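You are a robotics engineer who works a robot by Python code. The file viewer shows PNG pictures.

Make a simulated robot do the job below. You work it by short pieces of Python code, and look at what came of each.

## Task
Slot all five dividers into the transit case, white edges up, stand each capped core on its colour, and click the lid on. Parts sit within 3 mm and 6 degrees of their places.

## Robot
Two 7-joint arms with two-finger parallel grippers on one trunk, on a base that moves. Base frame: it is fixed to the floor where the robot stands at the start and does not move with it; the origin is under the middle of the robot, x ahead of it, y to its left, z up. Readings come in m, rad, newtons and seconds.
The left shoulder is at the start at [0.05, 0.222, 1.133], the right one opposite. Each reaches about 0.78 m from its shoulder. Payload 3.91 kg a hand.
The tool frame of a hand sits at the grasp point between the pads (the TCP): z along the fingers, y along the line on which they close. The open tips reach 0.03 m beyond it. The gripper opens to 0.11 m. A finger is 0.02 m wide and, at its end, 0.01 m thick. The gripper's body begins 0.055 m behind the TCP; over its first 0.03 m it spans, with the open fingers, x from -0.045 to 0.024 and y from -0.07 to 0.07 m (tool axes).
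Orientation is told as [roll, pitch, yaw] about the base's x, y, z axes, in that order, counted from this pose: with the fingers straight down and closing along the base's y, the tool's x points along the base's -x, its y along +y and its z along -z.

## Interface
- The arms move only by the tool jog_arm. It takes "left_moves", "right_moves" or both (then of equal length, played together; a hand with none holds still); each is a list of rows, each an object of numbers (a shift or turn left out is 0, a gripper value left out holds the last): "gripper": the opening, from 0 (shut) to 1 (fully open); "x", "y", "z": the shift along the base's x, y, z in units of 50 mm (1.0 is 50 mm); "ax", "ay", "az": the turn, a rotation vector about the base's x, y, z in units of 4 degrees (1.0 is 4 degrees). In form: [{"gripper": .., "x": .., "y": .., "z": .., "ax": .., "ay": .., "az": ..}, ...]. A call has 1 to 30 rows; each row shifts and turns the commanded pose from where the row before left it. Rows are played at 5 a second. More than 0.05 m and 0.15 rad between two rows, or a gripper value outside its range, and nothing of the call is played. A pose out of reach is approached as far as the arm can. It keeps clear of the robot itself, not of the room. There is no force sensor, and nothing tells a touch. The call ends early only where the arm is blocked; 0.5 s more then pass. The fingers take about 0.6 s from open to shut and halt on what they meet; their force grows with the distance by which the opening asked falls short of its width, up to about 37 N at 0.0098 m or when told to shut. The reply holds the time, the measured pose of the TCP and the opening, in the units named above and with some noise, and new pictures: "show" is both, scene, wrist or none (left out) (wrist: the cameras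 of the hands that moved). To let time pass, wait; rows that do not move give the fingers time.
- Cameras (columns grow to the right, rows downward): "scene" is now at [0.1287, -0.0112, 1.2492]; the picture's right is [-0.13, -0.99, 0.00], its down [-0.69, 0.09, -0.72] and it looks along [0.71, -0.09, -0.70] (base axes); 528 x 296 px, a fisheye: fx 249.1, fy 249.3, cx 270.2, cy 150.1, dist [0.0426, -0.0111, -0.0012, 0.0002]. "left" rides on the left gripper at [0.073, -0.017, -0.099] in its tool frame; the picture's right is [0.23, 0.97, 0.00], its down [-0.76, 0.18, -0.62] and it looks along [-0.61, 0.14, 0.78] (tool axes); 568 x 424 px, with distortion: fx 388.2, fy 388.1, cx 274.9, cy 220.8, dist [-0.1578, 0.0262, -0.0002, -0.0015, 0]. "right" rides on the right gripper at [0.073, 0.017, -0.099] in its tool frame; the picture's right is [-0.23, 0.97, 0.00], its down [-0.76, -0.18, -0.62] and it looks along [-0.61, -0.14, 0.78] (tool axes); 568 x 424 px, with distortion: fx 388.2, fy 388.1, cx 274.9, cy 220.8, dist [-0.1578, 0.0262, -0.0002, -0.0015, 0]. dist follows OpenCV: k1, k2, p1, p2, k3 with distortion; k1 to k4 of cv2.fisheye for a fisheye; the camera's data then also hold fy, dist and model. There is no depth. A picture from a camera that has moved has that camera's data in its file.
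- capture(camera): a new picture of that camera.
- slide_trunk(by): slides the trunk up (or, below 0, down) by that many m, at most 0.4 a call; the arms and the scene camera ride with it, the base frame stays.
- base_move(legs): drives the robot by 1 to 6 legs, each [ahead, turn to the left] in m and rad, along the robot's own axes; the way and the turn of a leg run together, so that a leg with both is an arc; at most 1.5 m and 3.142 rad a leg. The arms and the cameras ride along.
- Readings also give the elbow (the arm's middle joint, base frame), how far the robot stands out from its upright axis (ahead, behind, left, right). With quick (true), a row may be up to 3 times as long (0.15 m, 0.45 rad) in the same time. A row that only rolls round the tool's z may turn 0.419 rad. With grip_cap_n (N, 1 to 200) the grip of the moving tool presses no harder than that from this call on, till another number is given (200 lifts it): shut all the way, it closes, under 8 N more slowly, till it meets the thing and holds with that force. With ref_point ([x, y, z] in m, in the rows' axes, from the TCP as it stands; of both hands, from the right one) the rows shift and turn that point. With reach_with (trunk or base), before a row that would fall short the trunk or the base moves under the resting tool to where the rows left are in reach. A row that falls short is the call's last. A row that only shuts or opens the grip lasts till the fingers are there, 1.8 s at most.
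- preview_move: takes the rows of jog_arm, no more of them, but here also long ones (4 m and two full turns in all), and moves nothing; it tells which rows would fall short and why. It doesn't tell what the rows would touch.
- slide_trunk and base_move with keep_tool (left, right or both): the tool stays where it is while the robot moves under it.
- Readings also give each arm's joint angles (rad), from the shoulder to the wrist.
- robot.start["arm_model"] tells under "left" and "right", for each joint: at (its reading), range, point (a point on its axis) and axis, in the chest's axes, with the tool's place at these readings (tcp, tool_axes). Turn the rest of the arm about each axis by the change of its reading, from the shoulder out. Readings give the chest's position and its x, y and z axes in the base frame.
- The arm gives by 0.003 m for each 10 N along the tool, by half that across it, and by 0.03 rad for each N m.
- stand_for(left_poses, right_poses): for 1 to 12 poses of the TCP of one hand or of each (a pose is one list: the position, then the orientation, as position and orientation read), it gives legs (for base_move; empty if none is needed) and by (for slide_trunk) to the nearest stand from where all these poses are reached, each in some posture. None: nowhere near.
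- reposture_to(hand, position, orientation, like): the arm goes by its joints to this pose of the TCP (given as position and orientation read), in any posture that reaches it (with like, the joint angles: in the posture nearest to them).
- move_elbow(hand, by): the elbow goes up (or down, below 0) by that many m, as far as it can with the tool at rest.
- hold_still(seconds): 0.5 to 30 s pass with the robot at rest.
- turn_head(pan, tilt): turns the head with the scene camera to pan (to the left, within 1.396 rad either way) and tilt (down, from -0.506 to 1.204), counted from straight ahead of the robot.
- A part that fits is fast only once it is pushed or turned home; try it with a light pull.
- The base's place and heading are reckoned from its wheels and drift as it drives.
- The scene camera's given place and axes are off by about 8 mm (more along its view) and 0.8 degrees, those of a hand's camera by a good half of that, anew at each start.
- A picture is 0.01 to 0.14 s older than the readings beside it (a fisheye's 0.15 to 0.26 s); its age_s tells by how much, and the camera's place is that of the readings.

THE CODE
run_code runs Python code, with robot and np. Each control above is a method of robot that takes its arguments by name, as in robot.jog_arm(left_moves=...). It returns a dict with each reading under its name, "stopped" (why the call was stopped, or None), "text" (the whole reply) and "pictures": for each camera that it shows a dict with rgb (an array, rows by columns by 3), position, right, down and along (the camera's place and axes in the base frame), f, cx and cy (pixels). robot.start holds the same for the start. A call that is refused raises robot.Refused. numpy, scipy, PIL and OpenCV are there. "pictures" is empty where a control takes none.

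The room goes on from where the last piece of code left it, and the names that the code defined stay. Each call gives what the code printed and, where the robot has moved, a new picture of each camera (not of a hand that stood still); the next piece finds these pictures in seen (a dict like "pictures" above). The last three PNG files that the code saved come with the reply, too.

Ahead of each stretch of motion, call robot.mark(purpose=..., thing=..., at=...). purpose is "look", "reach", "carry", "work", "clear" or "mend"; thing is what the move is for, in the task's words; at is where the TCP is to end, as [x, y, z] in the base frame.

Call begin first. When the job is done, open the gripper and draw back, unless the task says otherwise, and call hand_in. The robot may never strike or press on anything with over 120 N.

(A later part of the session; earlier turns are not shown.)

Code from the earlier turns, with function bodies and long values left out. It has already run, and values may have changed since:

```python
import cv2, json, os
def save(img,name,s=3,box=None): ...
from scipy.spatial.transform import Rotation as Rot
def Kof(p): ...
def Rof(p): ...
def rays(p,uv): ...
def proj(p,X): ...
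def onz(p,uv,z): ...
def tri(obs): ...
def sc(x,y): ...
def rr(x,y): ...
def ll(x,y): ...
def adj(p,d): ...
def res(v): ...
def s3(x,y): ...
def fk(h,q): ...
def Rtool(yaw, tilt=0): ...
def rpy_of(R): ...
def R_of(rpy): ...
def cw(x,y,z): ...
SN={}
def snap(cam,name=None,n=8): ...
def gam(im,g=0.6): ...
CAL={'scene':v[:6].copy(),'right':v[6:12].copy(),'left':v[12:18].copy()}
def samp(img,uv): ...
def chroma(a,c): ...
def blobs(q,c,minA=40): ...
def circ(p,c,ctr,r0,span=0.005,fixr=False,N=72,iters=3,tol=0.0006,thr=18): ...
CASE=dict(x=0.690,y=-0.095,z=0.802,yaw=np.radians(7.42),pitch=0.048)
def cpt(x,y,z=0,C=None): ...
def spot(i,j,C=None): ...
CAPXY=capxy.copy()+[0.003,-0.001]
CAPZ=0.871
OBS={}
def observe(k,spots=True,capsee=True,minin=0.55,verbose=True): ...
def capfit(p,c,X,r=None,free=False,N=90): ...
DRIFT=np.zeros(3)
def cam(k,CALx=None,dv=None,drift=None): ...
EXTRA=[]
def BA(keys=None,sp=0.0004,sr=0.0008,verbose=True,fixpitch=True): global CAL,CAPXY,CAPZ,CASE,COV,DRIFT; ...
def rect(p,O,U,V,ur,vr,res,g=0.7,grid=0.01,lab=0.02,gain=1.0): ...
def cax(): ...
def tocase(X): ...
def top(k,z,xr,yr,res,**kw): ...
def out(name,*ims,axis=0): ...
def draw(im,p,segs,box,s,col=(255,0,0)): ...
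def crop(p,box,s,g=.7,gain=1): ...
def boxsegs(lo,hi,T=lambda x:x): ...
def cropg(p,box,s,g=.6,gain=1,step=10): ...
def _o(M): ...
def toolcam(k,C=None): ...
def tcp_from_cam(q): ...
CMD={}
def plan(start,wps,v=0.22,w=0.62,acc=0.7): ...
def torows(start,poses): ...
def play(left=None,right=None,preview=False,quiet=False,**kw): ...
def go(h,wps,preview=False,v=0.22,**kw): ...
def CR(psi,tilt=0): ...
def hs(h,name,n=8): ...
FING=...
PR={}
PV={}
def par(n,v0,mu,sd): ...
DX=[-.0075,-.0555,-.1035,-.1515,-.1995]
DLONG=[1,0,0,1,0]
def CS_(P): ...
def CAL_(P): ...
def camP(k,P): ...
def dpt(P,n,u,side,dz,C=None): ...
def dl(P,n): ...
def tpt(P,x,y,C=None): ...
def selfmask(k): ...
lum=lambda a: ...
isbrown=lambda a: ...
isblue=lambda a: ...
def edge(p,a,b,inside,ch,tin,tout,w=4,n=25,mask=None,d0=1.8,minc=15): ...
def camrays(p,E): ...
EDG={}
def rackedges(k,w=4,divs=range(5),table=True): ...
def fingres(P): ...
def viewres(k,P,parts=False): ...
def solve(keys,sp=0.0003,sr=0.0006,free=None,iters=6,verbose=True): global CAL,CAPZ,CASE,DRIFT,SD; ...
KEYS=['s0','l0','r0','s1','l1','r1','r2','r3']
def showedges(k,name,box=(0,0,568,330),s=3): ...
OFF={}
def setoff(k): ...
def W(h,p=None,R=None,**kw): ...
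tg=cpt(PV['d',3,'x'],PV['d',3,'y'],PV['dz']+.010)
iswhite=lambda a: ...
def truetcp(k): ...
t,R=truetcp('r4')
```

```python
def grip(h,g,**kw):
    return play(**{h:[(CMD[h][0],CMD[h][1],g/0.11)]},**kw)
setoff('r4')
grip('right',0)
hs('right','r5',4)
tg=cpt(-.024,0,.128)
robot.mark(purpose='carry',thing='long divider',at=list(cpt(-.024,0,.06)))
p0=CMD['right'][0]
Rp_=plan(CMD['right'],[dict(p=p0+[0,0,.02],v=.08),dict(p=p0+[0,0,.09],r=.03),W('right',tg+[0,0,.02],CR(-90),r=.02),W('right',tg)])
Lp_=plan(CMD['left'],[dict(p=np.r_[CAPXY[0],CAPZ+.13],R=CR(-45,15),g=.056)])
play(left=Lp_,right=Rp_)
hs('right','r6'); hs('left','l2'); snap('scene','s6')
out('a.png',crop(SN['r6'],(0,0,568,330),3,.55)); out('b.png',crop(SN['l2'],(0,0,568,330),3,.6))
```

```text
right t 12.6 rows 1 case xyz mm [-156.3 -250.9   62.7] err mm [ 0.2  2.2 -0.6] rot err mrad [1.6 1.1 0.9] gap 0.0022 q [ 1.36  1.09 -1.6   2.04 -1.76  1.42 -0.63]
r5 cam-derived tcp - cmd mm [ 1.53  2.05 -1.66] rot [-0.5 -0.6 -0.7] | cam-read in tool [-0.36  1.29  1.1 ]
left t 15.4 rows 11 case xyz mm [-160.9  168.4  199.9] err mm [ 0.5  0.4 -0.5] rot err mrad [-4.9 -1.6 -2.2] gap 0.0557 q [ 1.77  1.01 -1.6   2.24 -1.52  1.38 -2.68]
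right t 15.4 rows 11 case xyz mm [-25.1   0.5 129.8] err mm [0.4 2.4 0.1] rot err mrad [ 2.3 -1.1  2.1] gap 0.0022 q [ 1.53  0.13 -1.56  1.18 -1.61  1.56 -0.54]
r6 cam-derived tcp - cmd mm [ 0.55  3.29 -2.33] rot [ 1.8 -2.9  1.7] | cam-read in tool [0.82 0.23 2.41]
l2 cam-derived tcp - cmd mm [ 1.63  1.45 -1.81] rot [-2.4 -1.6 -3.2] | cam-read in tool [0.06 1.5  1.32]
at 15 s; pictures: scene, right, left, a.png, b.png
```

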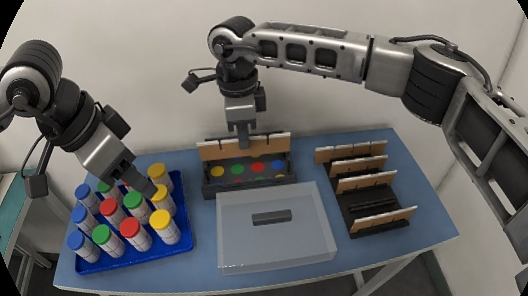

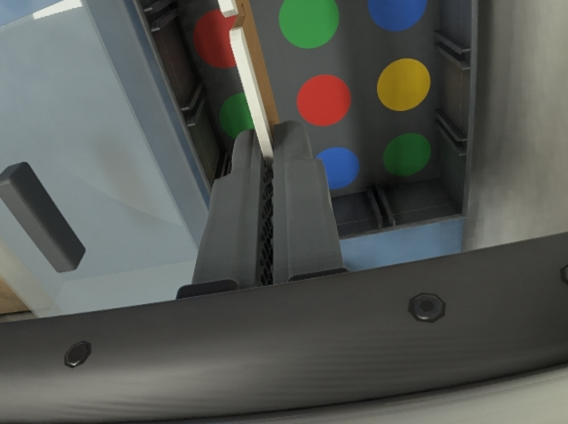

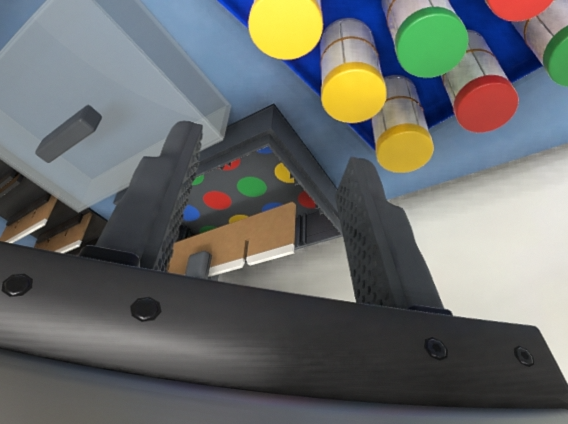

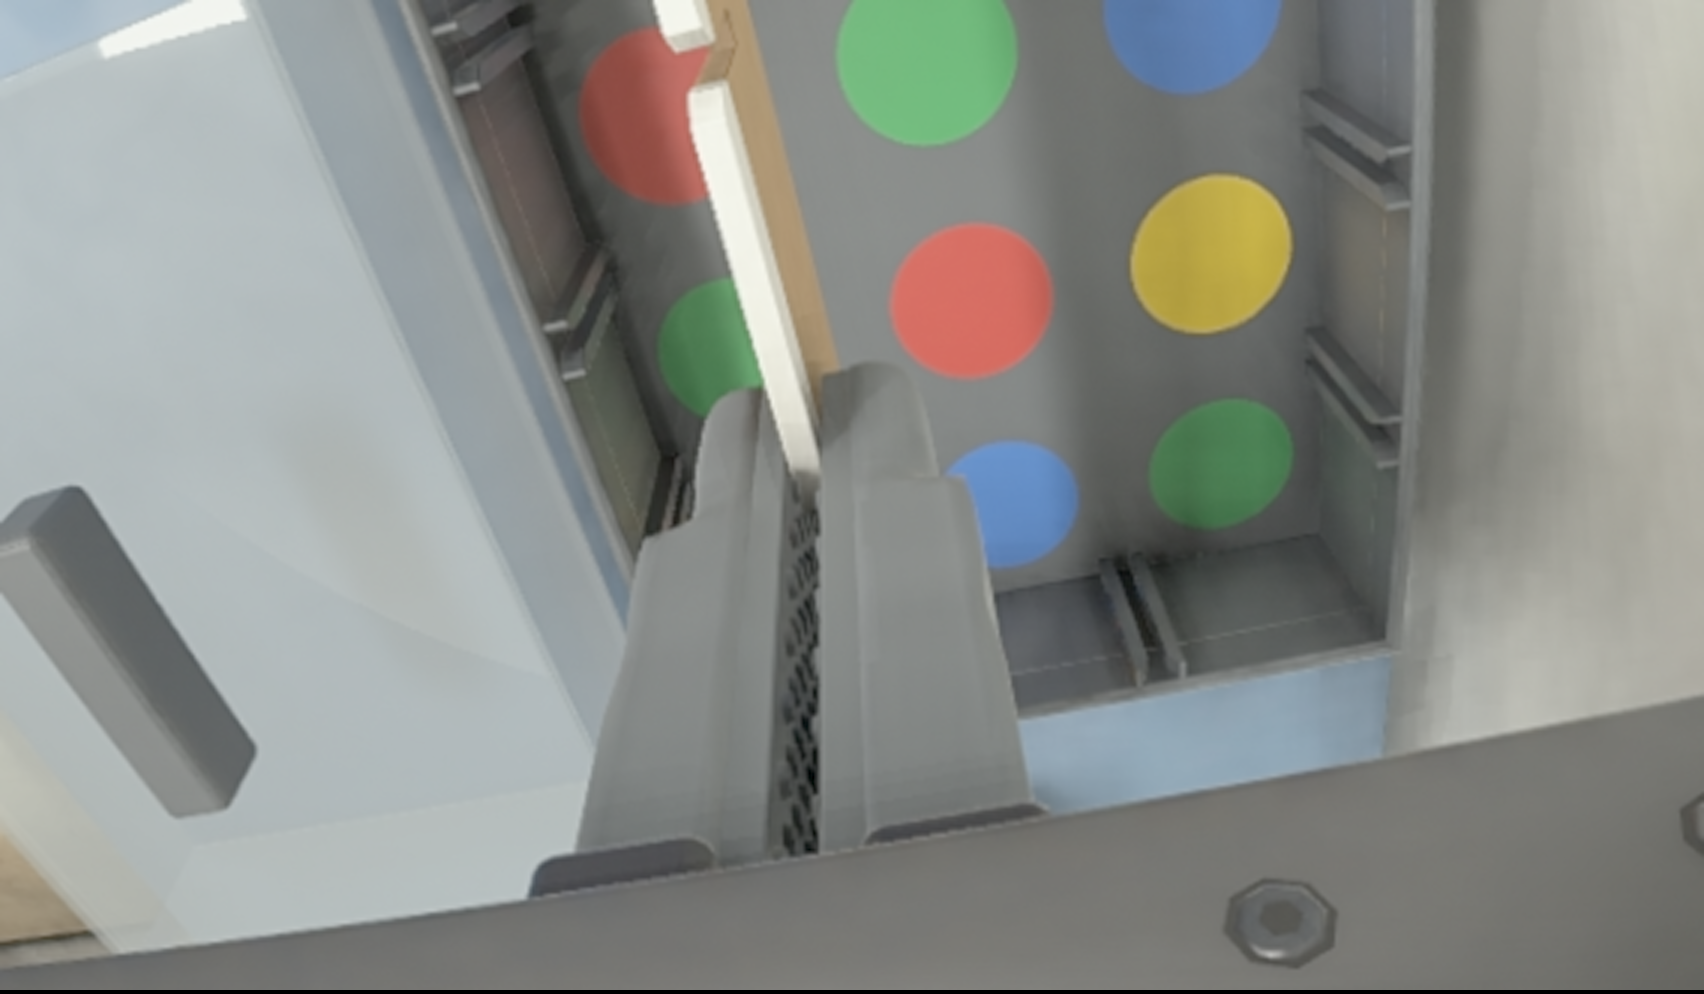

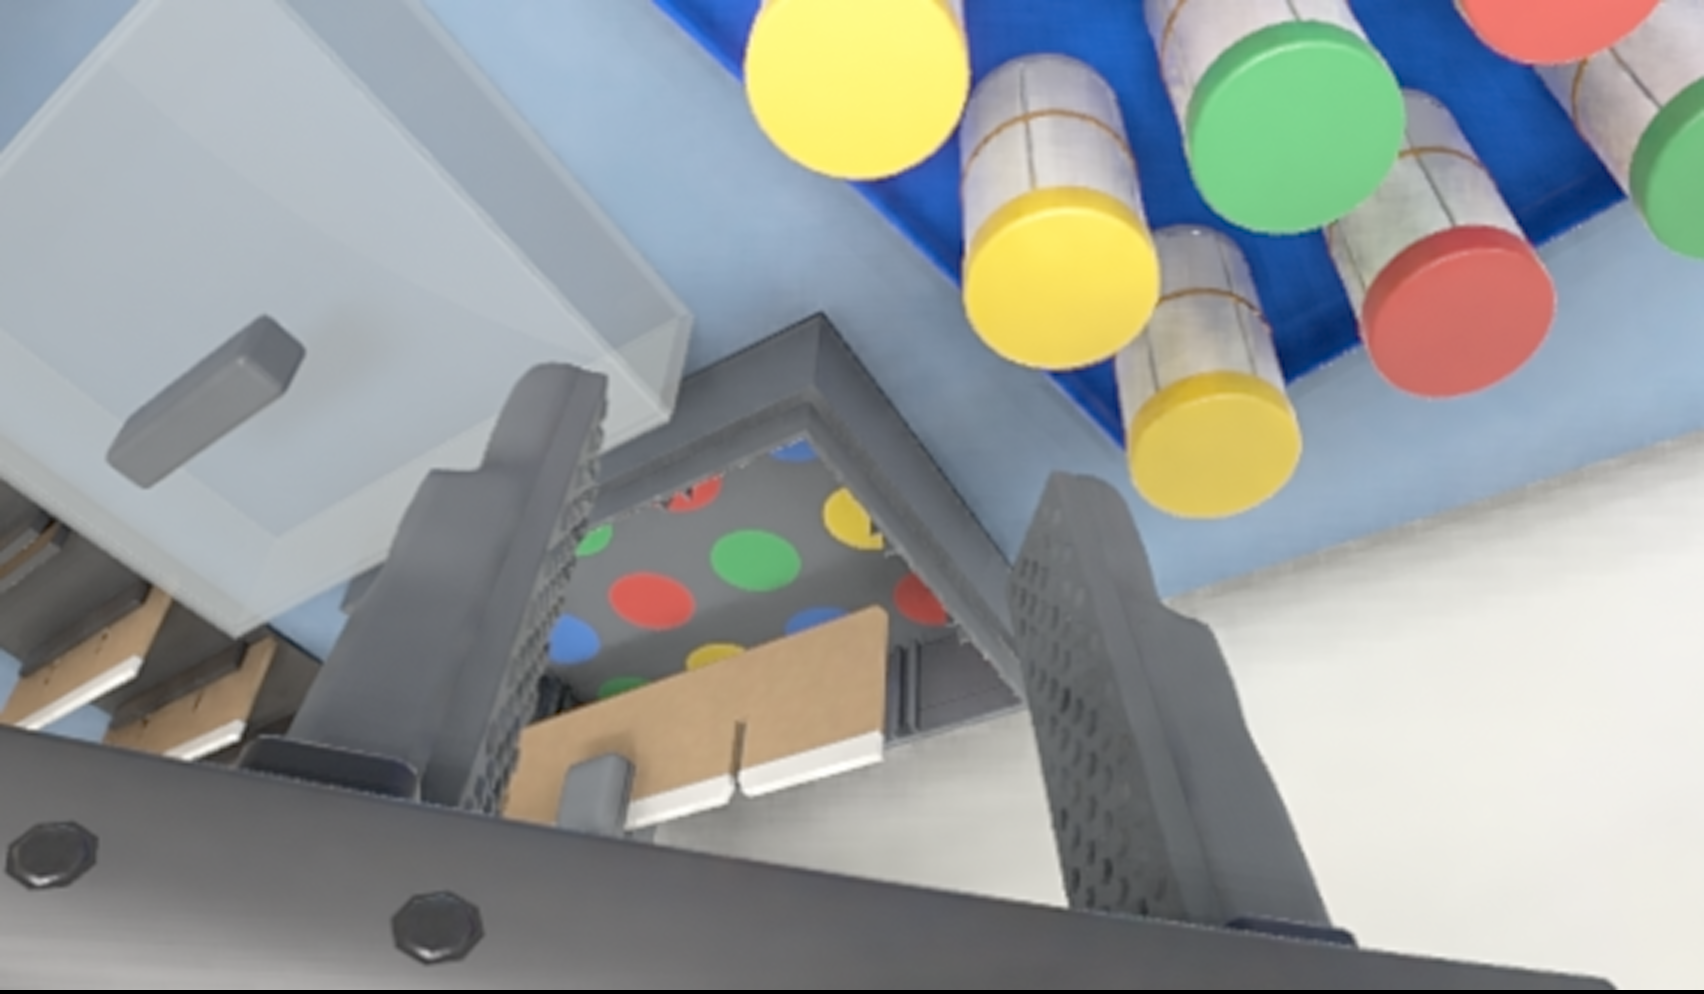

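```python
for k in ('r6','l2','s6'):
    observe(k,capsee=k=='l2'); KEYS.append(k)
rackedges('l2',w=4,divs=[1,2])
solve(KEYS)
for k in ('r6','l2'): observe(k,capsee=k=='l2',verbose=False)
solve(KEYS,verbose=False)
t,R=truetcp('r4'); print('divider in tool at r4',R.T@(dpt(PV,3,0,0,0)-t)*1e3)
t,R=truetcp('r6'); print('tcp',tocase(t)*1e3,'rot',Rot.from_matrix(R@CR(-90).T).as_rotvec()*1e3)
ex,ey,ez=cax()
out('a.png',top('r6',0.042,(-.085,.085),(-.11,.04),0.00018,g=.5),top('r6',0.0,(-.085,.085),(-.11,.04),0.00018,g=.5),axis=1)
out('b.png',rect(cam('r6'),cpt(0,-.0945,0),ex,ez,(-.01,.08),(.055,-.005),0.0001,g=.5),rect(cam('r6'),cpt(.0705,0,0),ey,ez,(.02,-.11),(.055,-.005),0.0001,g=.5))
ims=[rect(toolcam(k),[0,0,0.0106],[1,0,0],[0,1,0],(.065,-.01),(-.008,.008),0.00006,g=.7,grid=.002,lab=.01) for k in ('r4','r5','r6')]
out('c.png',*ims)
```

```text
r6 [('spot', (0, 1)), ('spot', (1, 1)), ('spot', (1, 2)), ('spot', (1, 3)), ('spot', (2, 2)), ('spot', (2, 3))]
l2 [('spot', (1, 1)), ('spot', (1, 2)), ('cap', 0), ('cap', 4), ('cap', 5), ('cap', 8), ('cap', 9)]
s6 [('spot', (1, 0)), ('spot', (1, 1)), ('spot', (1, 2)), ('spot', (1, 3))]
scene [-1.68 -2.55 11.4  -5.84 -6.   12.7 ] +- [1.19 1.4  0.83 2.11 1.87 1.16]
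left [ 0.56  1.32 -2.74  0.42  2.3  -3.  ] +- [0.21 0.55 0.61 1.26 1.01 0.77]
right [ 0.19  3.59  8.73 -2.73 -0.6   2.01] +- [0.18 0.53 0.6  0.91 0.86 0.8 ]
{'x': (693.34, 0.25), 'y': (-94.32, 0.29), 'z': (801.84, 0.73), 'yaw': (129.52, 1.05), 'capz': (872.74, 0.78), 'fx': (0.01, 0.36), 'fw': (19.44, 0.13), 'fd': (0.68, 0.14), 'fz': (29.54, 0.64), 'tz': (-4.45, 0.66), 'tb': (93.34, 0.75), 'tf': (-279.0, 10.0), 'tl': (456.81, 0.6), 'tr': (-440.46, 0.66), 'tyaw': (0.3, 1.52), 'dz': (50.52, 0.38), 'dt': (3.04, 0.06), 'dw': (7.65, 0.14), 'dL': (188.23, 0.29), 'dS': (140.21, 0.23), 'ryaw': (0.23, 1.63)}
s0 med 0.09 4 dv [-0.    0.12 -0.06 -0.38 -0.07  0.15]
l0 med 0.08 2 dv [-0.07  0.09  0.21 -0.12  0.36  0.19]
r0 med 0.09 10 dv [-0.02 -0.2   0.13  0.38 -0.1  -0.27]
s1 med 0.07 4 dv [-0.28 -0.01  0.03  0.05 -0.63 -0.04]
l1 med 0.08 3 dv [ 0.43  0.05 -0.09 -0.02  0.29  0.19]
r1 med 0.08 28 dv [-0.26  0.45 -0.13 -0.57 -0.3   0.03]
r2 med 0.07 23 dv [ 0.22 -0.11 -0.04  0.25  0.28  0.2 ]
r3 med 0.11 13 dv [-0.1  -0.2   0.21  0.04 -0.28  0.13]
r4 med 0.09 7 dv [-0.14  0.17  0.03 -0.12  0.08 -0.15]
r6 med 0.02 1 dv [ 0.41  0.17 -0.11 -0.16  0.37  0.19]
l2 med 0.04 5 dv [-0.32 -0.34 -0.25  0.29 -0.61 -0.32]
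s6 med 0.03 1 dv [ 0.28 -0.12  0.05  0.3   0.67 -0.04]
fing [-0.2 -0.3  0.   0.2  0.1 -0.4 -0.2 -0.5  0.1 -0.   0.   0.4 -0.2 -0.3  0.1  0.2  0.1 -0.2  0.1 -0.1 -0.3  0.1 -0.2  0.6  0.4  0.2]
divider in tool at r4 [-0.6183 -0.298   9.9801]
tcp [[-24.3561   0.9168 126.4788]] rot [ 2.4177 -2.7899  2.9327]
at 15 s; pictures: a.png, b.png, c.png
```

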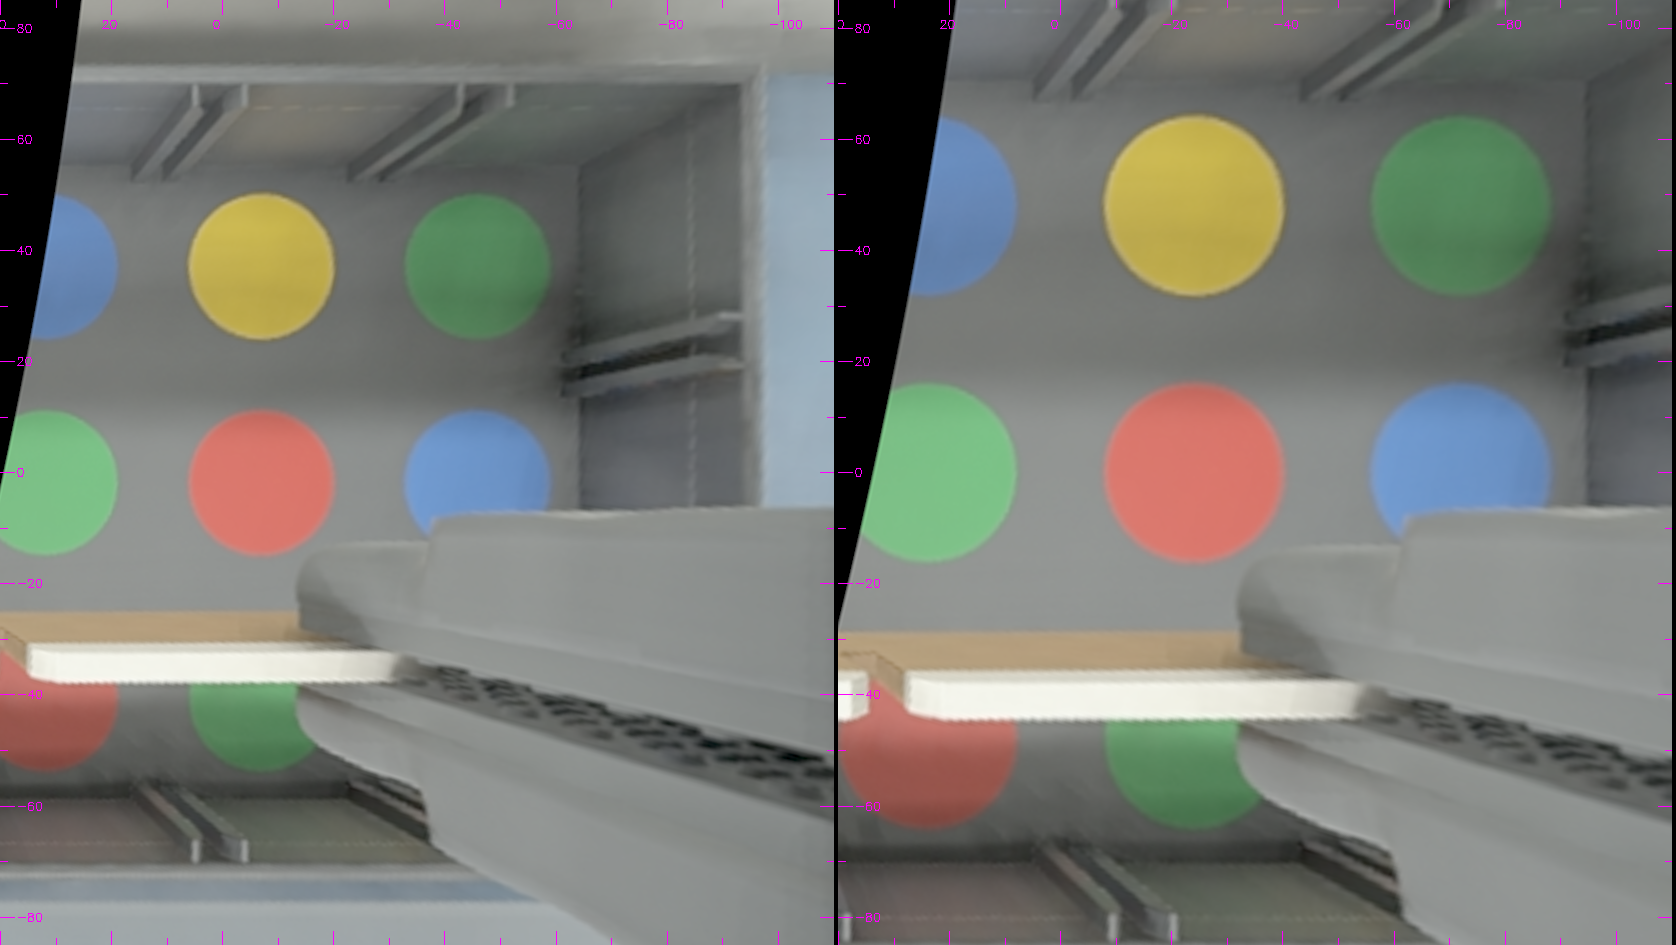

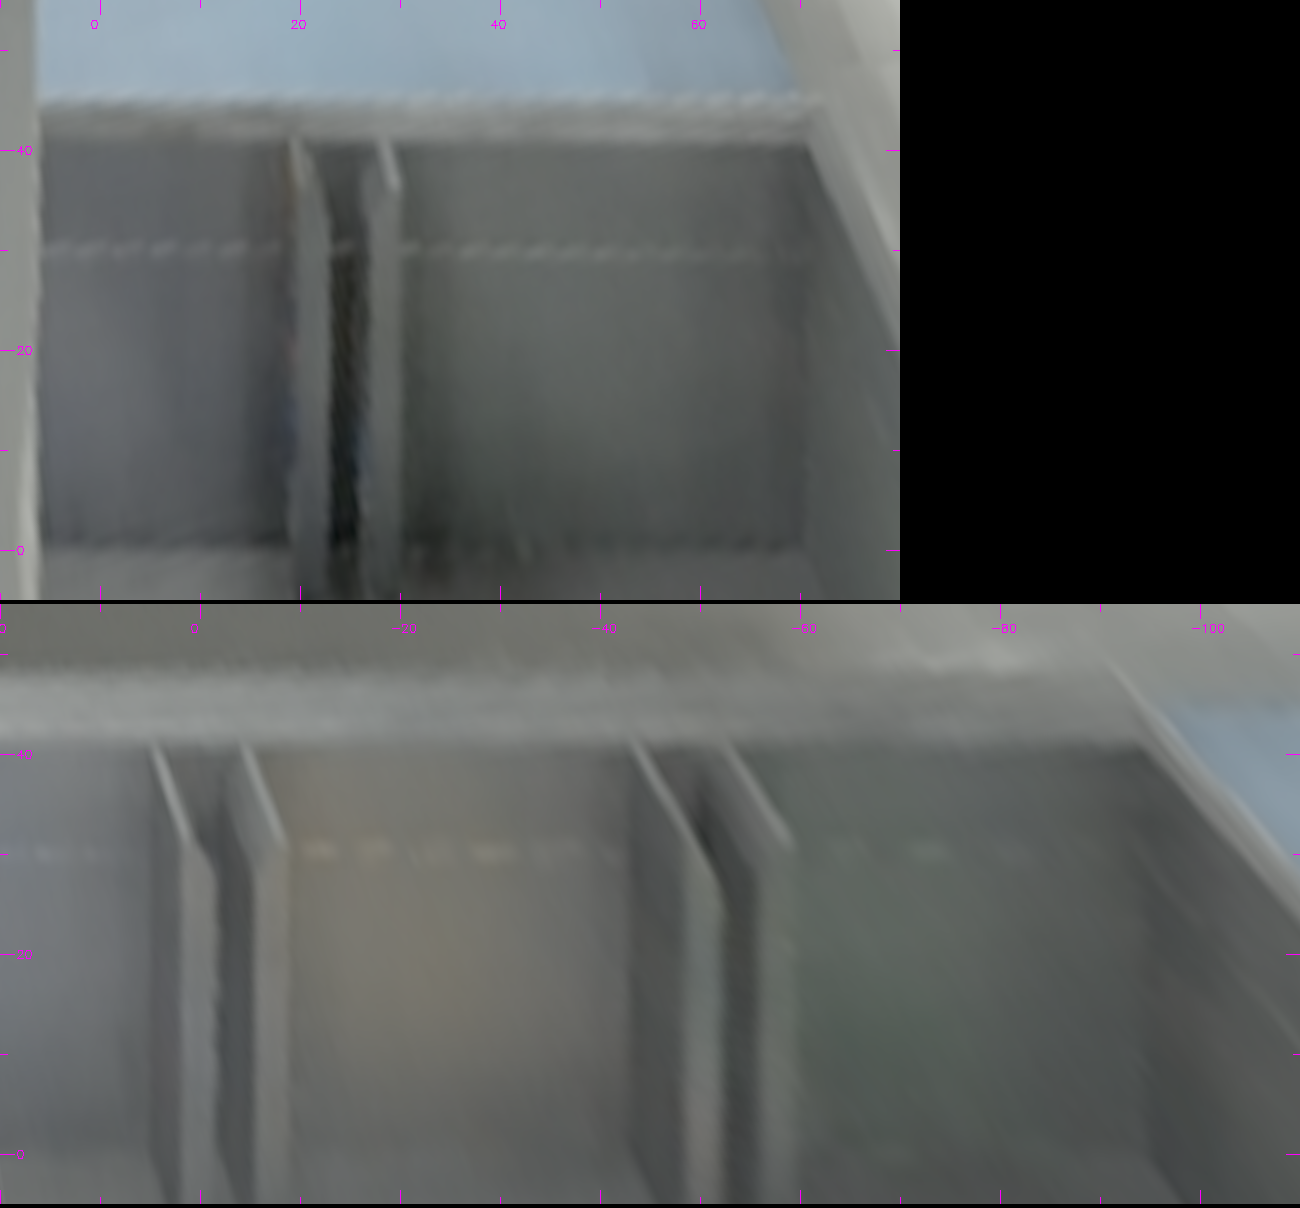

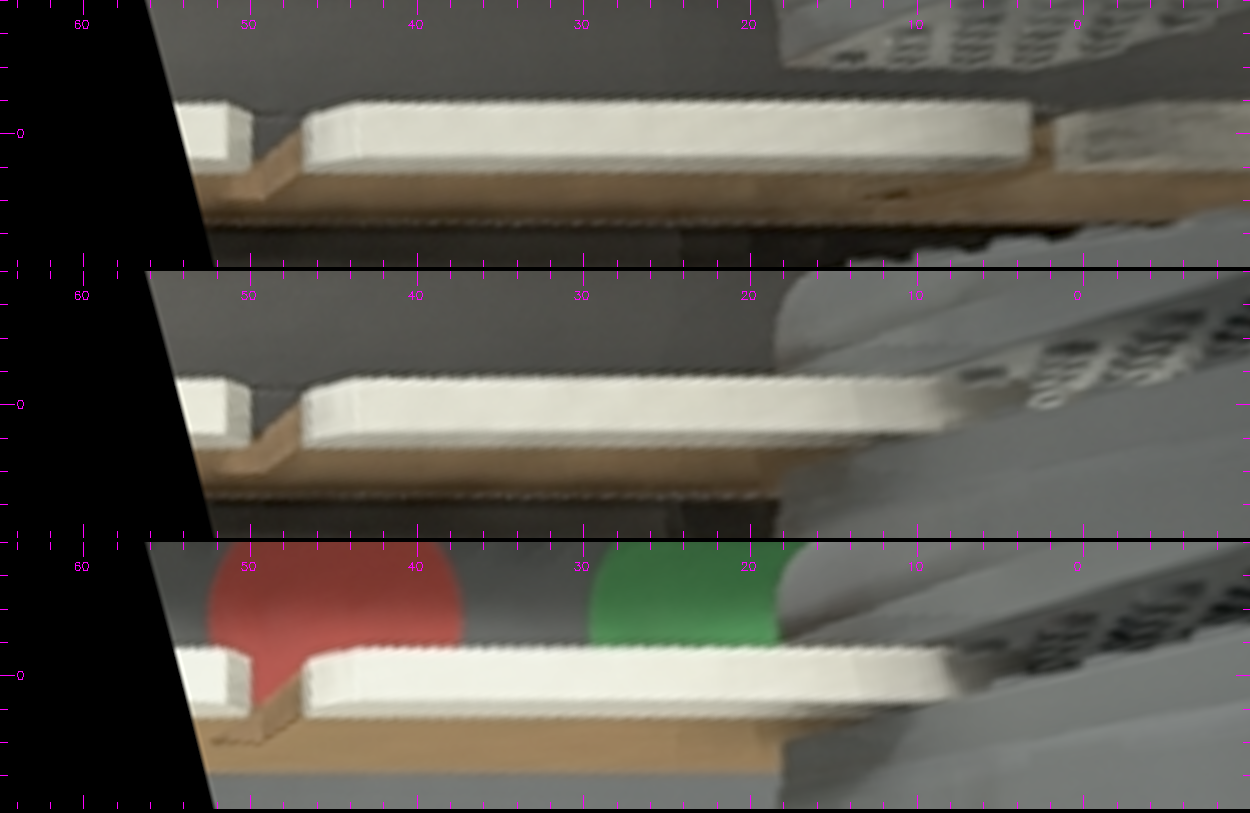

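```python
t,R=truetcp('r6')
out('a.png',rect(cam('l2'),t+R@[0,-.0015,0],R[:,0],R[:,2],(.11,-.03),(0,.07),0.00012,g=.7,grid=.002,lab=.01))
def setoff(k):
    q=SN[k]; t,R=truetcp(k); OFF[q['cam']]=(t-q['cmd'][0],R@q['cmd'][1].T); return t,R
def loc(h,k,psi=None,tilt=0,n=6,minin=0.5,caps_=False):
    hs(h,k,n); observe(k,capsee=caps_,minin=minin,verbose=False)
    solve([k],free=lambda n:type(n)==tuple and n[0]=='dv',sp=0.0005,sr=0.001,verbose=False,iters=3)
    t,R=setoff(k); r_=viewres(k,PV,True)
    print(k,'feat',len(OBS[k]),'res',np.round(np.abs(r_['pts']).max(),2) if r_ else None,'TCP case mm',np.round(tocase(t)[0]*1e3,2),'rot(case axes) mrad',np.round(np.array(cax())@Rot.from_matrix(R@CR(psi,tilt).T).as_rotvec()*1e3,1) if psi is not None else '','dv',np.round(SN[k]['dv']*1e3,2))
    return t,R
setoff('r6')
go('right',[W('right',cpt(-.0239,.00055,.106),CR(-90),v=.08)])
loc('right','r7',-90); q=snap('left','l3')
t,R=truetcp('r7'); SN['l3']['dv']=SN['l2']['dv']
out('b.png',cropg(SN['l3'],(160,120,360,290),7))
```

```text
right t 16.2 rows 2 case xyz mm [-25.3  -1.6 108. ] err mm [-0.1  0.8 -0.1] rot err mrad [ 4.8 -3.9  5.1] gap 0.0022 q [ 1.5   0.13 -1.58  1.18 -1.63  1.53 -0.54]
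r7 cam-derived tcp - cmd mm [ 0.02  2.84 -1.69] rot [ 0.8 -4.6  5.6] | cam-read in tool [1.97 0.35 1.54]
r7 feat 7 res 0.15 TCP case mm [-24.32   0.22 105.89] rot(case axes) mrad [-0.7 -1.6  3.3] dv [ 0.61 -0.29  0.43  0.44 -0.07  0.62]
at 16 s; pictures: scene, right, a.png, b.png
```

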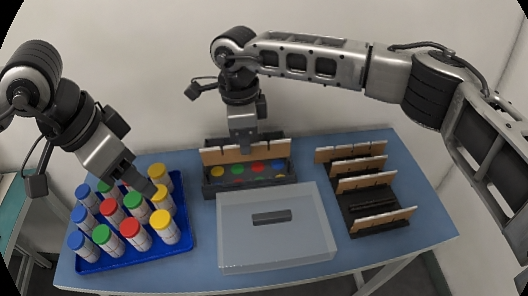

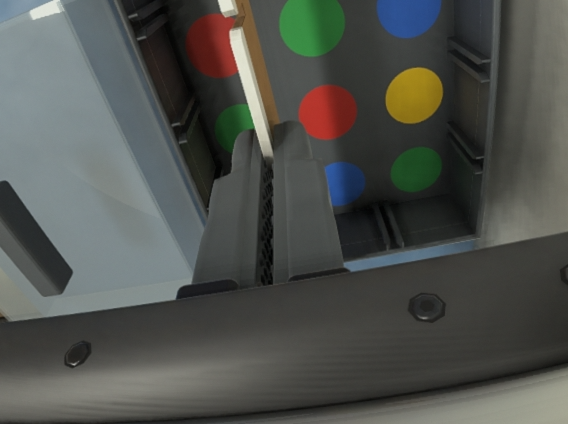

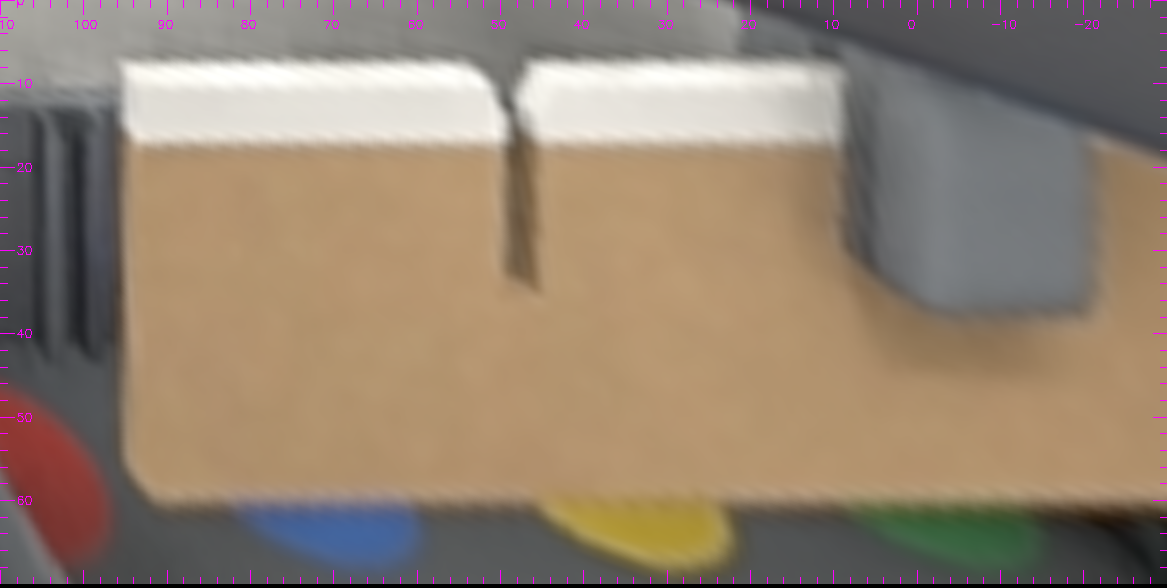

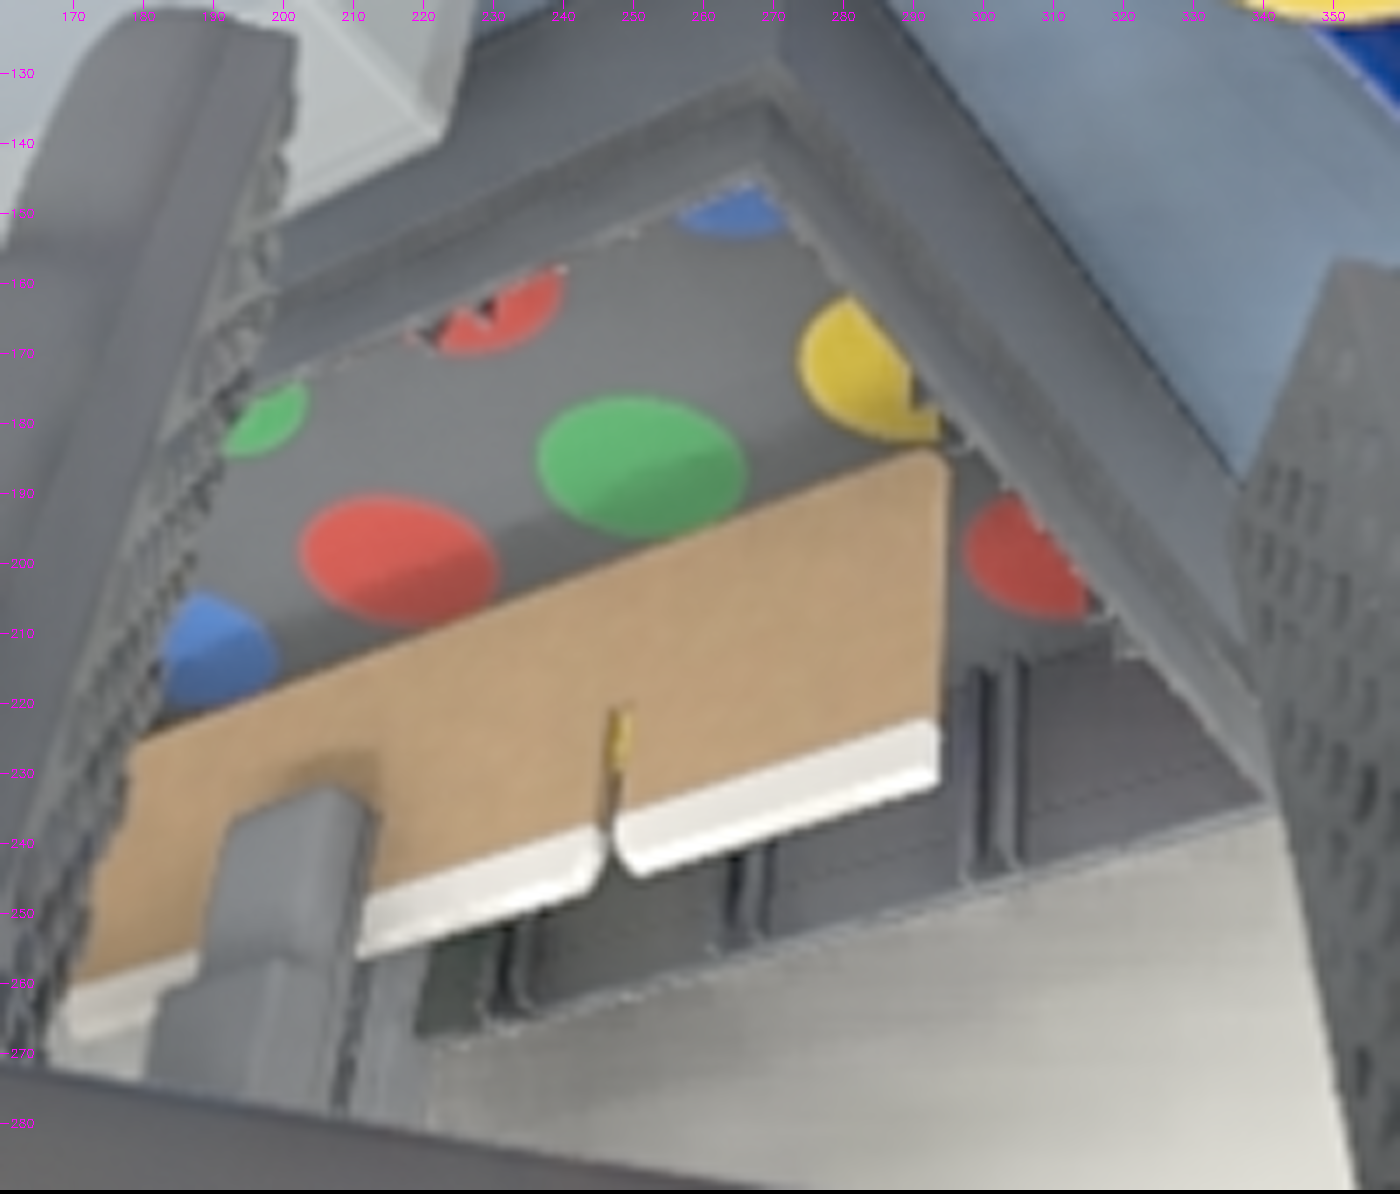

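```python
robot.mark(purpose='carry',thing='long divider',at=list(cpt(-.024,0,.06)))
go('right',[W('right',cpt(-.0239,.00055,.097),CR(-90),v=.025),W('right',cpt(-.0239,.00055,.0595),v=.045)])
loc('right','r8',-90); q=snap('left','l4'); SN['l4']['dv']=SN['l2']['dv']
out('b.png',cropg(SN['l4'],(160,110,360,290),6))
out('c.png',*[rect(toolcam(k),[0,0,0.0100],[1,0,0],[0,1,0],(.065,-.01),(-.008,.008),0.00006,g=.7,grid=.002,lab=.01) for k in ('r7','r8')])
```

```text
right t 18.0 rows 7 case xyz mm [-24.4  -0.1  62.6] err mm [0.3 2.1 0.9] rot err mrad [0.6 0.  1.4] gap 0.0022 q [ 1.42  0.12 -1.61  1.13 -1.67  1.46 -0.56]
r8 cam-derived tcp - cmd mm [ 1.63  2.27 -0.32] rot [2.8 0.9 0.9] | cam-read in tool [0.03 1.4  1.17]
r8 feat 7 res 0.19 TCP case mm [-23.88  -0.17  60.41] rot(case axes) mrad [ 2.6  6.  -4.7] dv [-0.8  -0.39  0.96  0.16 -0.67  0.07]
at 18 s; pictures: scene, right, b.png, c.png
```

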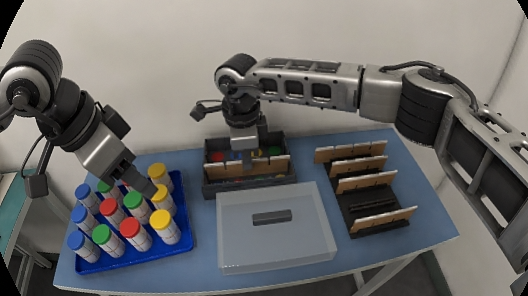

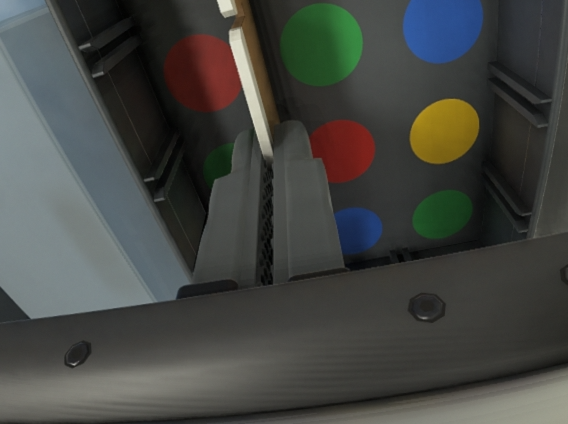

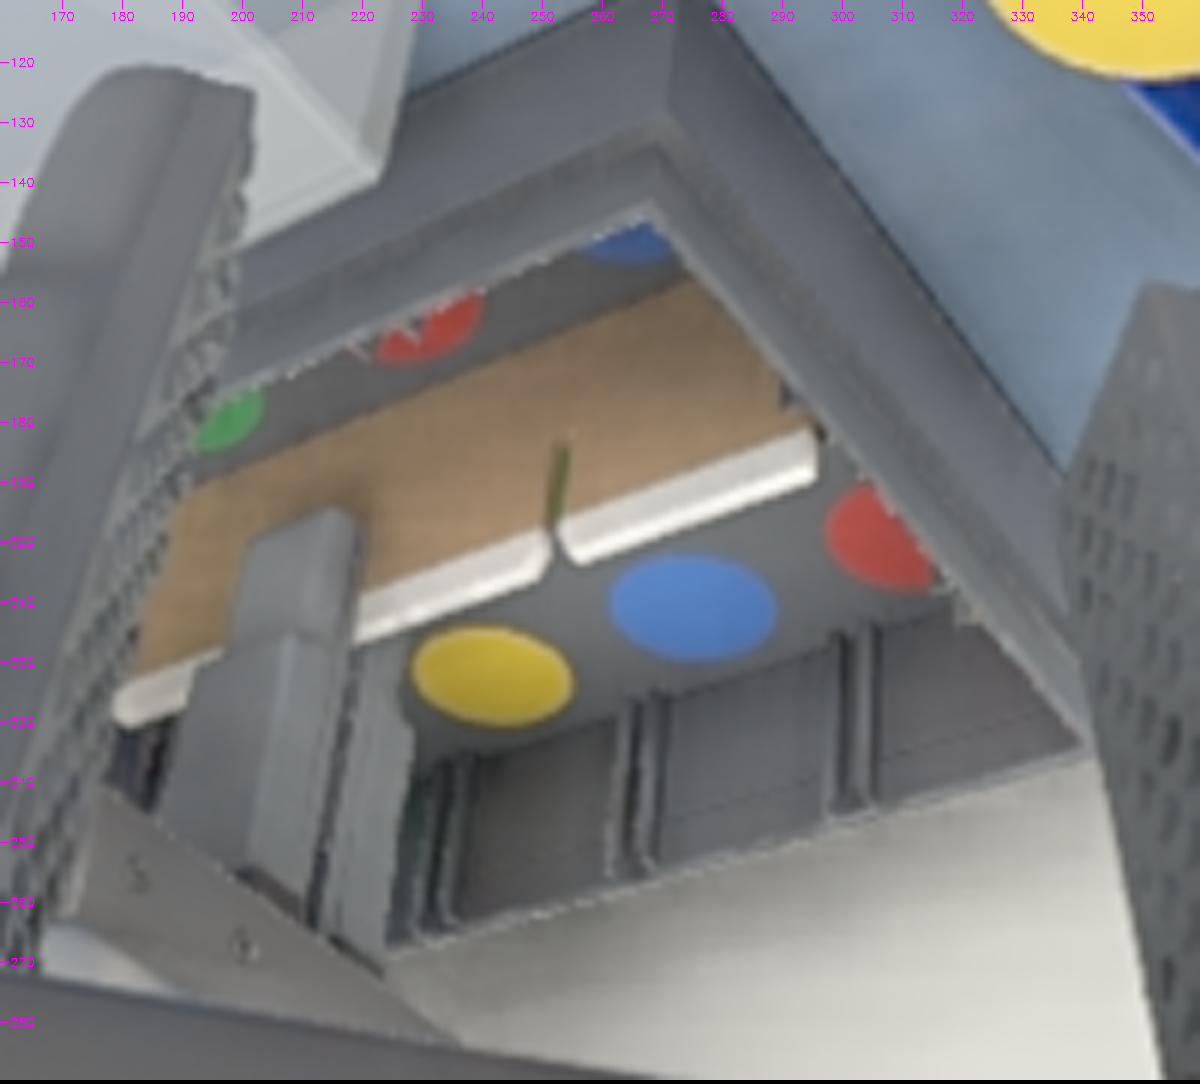

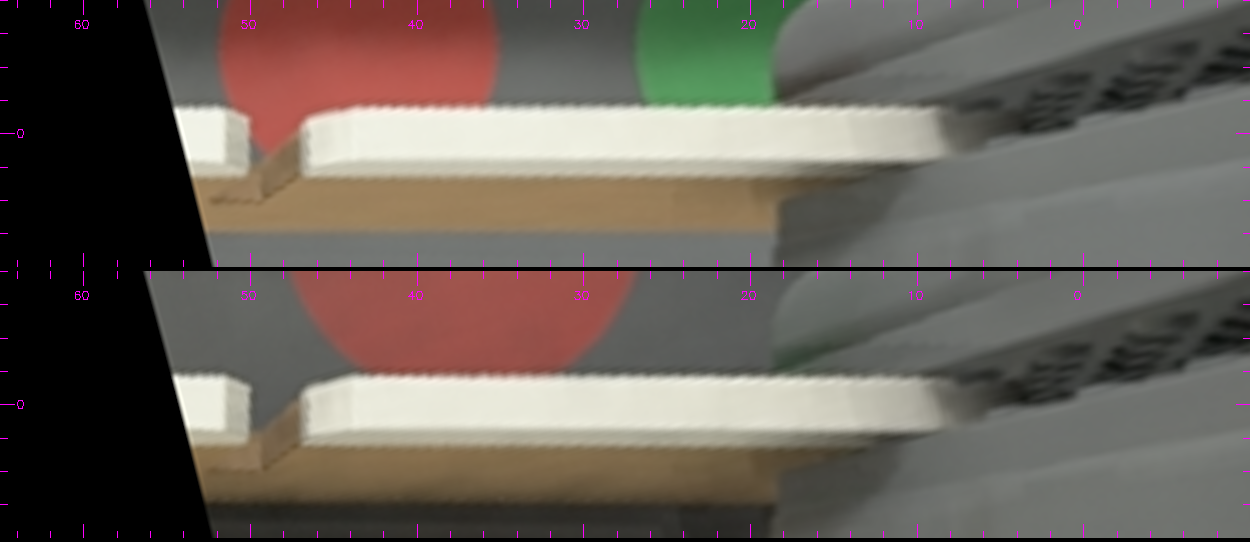

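```python
def meanoff(h,keys):
    a=[];b=[]
    for k in keys:
        t,R=truetcp(k); a.append(t-SN[k]['cmd'][0]); b.append(Rot.from_matrix(R@SN[k]['cmd'][1].T).as_rotvec())
    OFF[h]=(np.mean(a,0),Rot.from_rotvec(np.mean(b,0)).as_matrix()); return np.round(np.mean(a,0)*1e3,2),np.round(np.mean(b,0)*1e3,1)
print(meanoff('right',['r3','r4','r6','r7']))
p0=CMD['right'][0]
robot.mark(purpose='clear',thing='long divider',at=list(p0+[0,0,.05]))
grip('right',.02,quiet=True)
tg=cpt(PV['d',0,'x'],PV['d',0,'y'],PV['dz']+.010)
robot.mark(purpose='reach',thing='long divider',at=list(tg))
go('right',[dict(p=p0+[0,0,.055],r=.025),W('right',tg+[0,0,.055],CR(-90),r=.025),W('right',tg+[0,0,.02]),W('right',tg,g=.014,v=.1)])
hs('right','r9',6); snap('scene','s9')
def rackloc(k,divs,n):
    for w in (6,3):
        rackedges(k,w=w,divs=divs,table=False)
        solve([k],free=lambda n:type(n)==tuple and n[0]=='dv',sp=0.0006,sr=0.001,verbose=False,iters=3)
    t,R=setoff(k); print('TCP',np.round(tocase(t)[0]*1e3,2),'divider top centre in tool',np.round(R.T@(dpt(PV,n,0,0,0)-t)*1e3,2),'end',np.round(R.T@(dpt(PV,n,.07,0,0)-t)*1e3,2),[e[0] for e in EDG[k]])
rackloc('r9',[0,1,2],0)
out('c.png',*[rect(toolcam(k),[0,0,0.0100],[1,0,0],[0,1,0],(.065,-.01),(-.008,.008),0.00006,g=.7,grid=.002,lab=.01) for k in ('r4','r9')])
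```

```text
(array([ 1.03,  2.3 , -2.02]), array([ 0.1, -1.7,  1. ]))
right t 21.1 rows 10 case xyz mm [ -12.  -252.6   61.5] err mm [ 0.2  1.7 -1.1] rot err mrad [ 2.8  0.7 -3.7] gap 0.0143 q [ 1.41  0.73 -1.58  1.35 -1.66  1.43 -0.96]
r9 cam-derived tcp - cmd mm [-0.46  1.34 -1.28] rot [ 2.2  2.8 -0.4] | cam-read in tool [-0.28 -0.73  0.22]
TCP [ -11.8  -253.29   59.78] divider top centre in tool [1.1  0.74 9.25] end [71.1   0.63  9.44] [('sil', 0), ('wb', 0), ('sil', 1), ('sil', 2), ('end', 2, -1)]
at 21 s; pictures: scene, right, c.png
```

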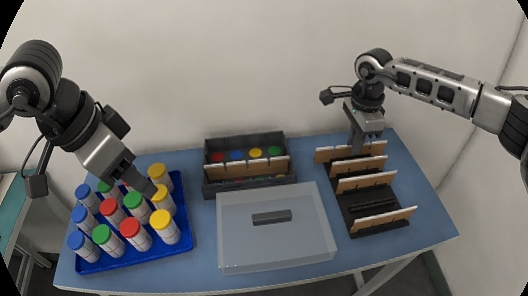

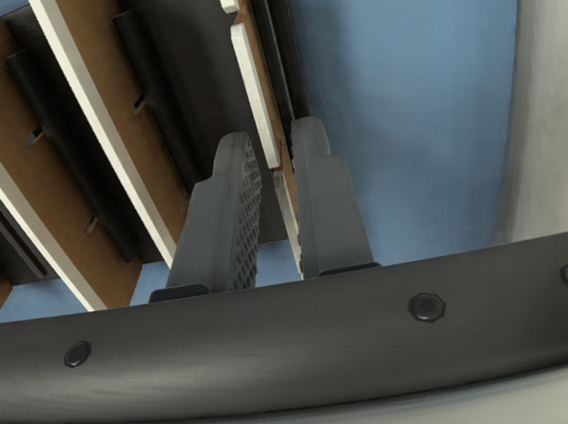

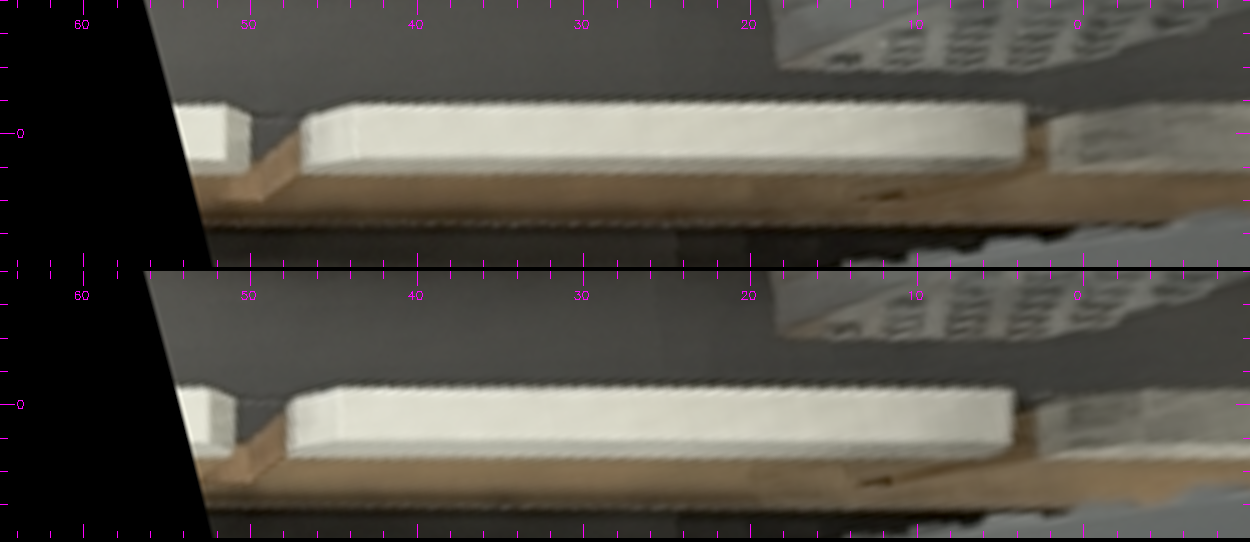

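```python
grip('right',0,quiet=True)
meanoff('right',['r4','r6','r7','r9'])
robot.mark(purpose='carry',thing='long divider',at=list(cpt(.024,0,.06)))
p0=CMD['right'][0]; tg=cpt(.0241,-.00045,.107)
wp=[dict(p=p0+[0,0,.02],v=.08),dict(p=p0+[0,0,.08],r=.03),W('right',tg+[0,0,.028],CR(-90),r=.025),W('right',tg,v=.1)]
o=go('right',wp,preview=True)
if 'every row is in reach' in o['text']:
    go('right',wp); loc('right','r10',-90); snap('scene','s10')
    out('c.png',*[rect(toolcam(k),[0,0,0.0100],[1,0,0],[0,1,0],(.065,-.01),(-.008,.008),0.00006,g=.7,grid=.002,lab=.01) for k in ('r7','r10')])
```

```text
11 rows every row is in reach
right t 24.3 rows 11 case xyz mm [ 23.5  -0.6 110.8] err mm [0.3 2.  1.6] rot err mrad [2.8 0.8 0.9] gap 0.0021 q [ 1.51 -0.01 -1.58  0.81 -1.61  1.53 -0.76]
r10 cam-derived tcp - cmd mm [-0.24  2.08  0.2 ] rot [ 2.4 -1.  -0.4] | cam-read in tool [ 0.13 -0.52  1.4 ]
r10 feat 6 res 0.13 TCP case mm [ 24.11  -0.41 108.53] rot(case axes) mrad [ 1.9 -0.7 -1.5] dv [ 0.98 -0.71  0.48  0.69  1.    0.16]
at 24 s; pictures: scene, right, c.png
```

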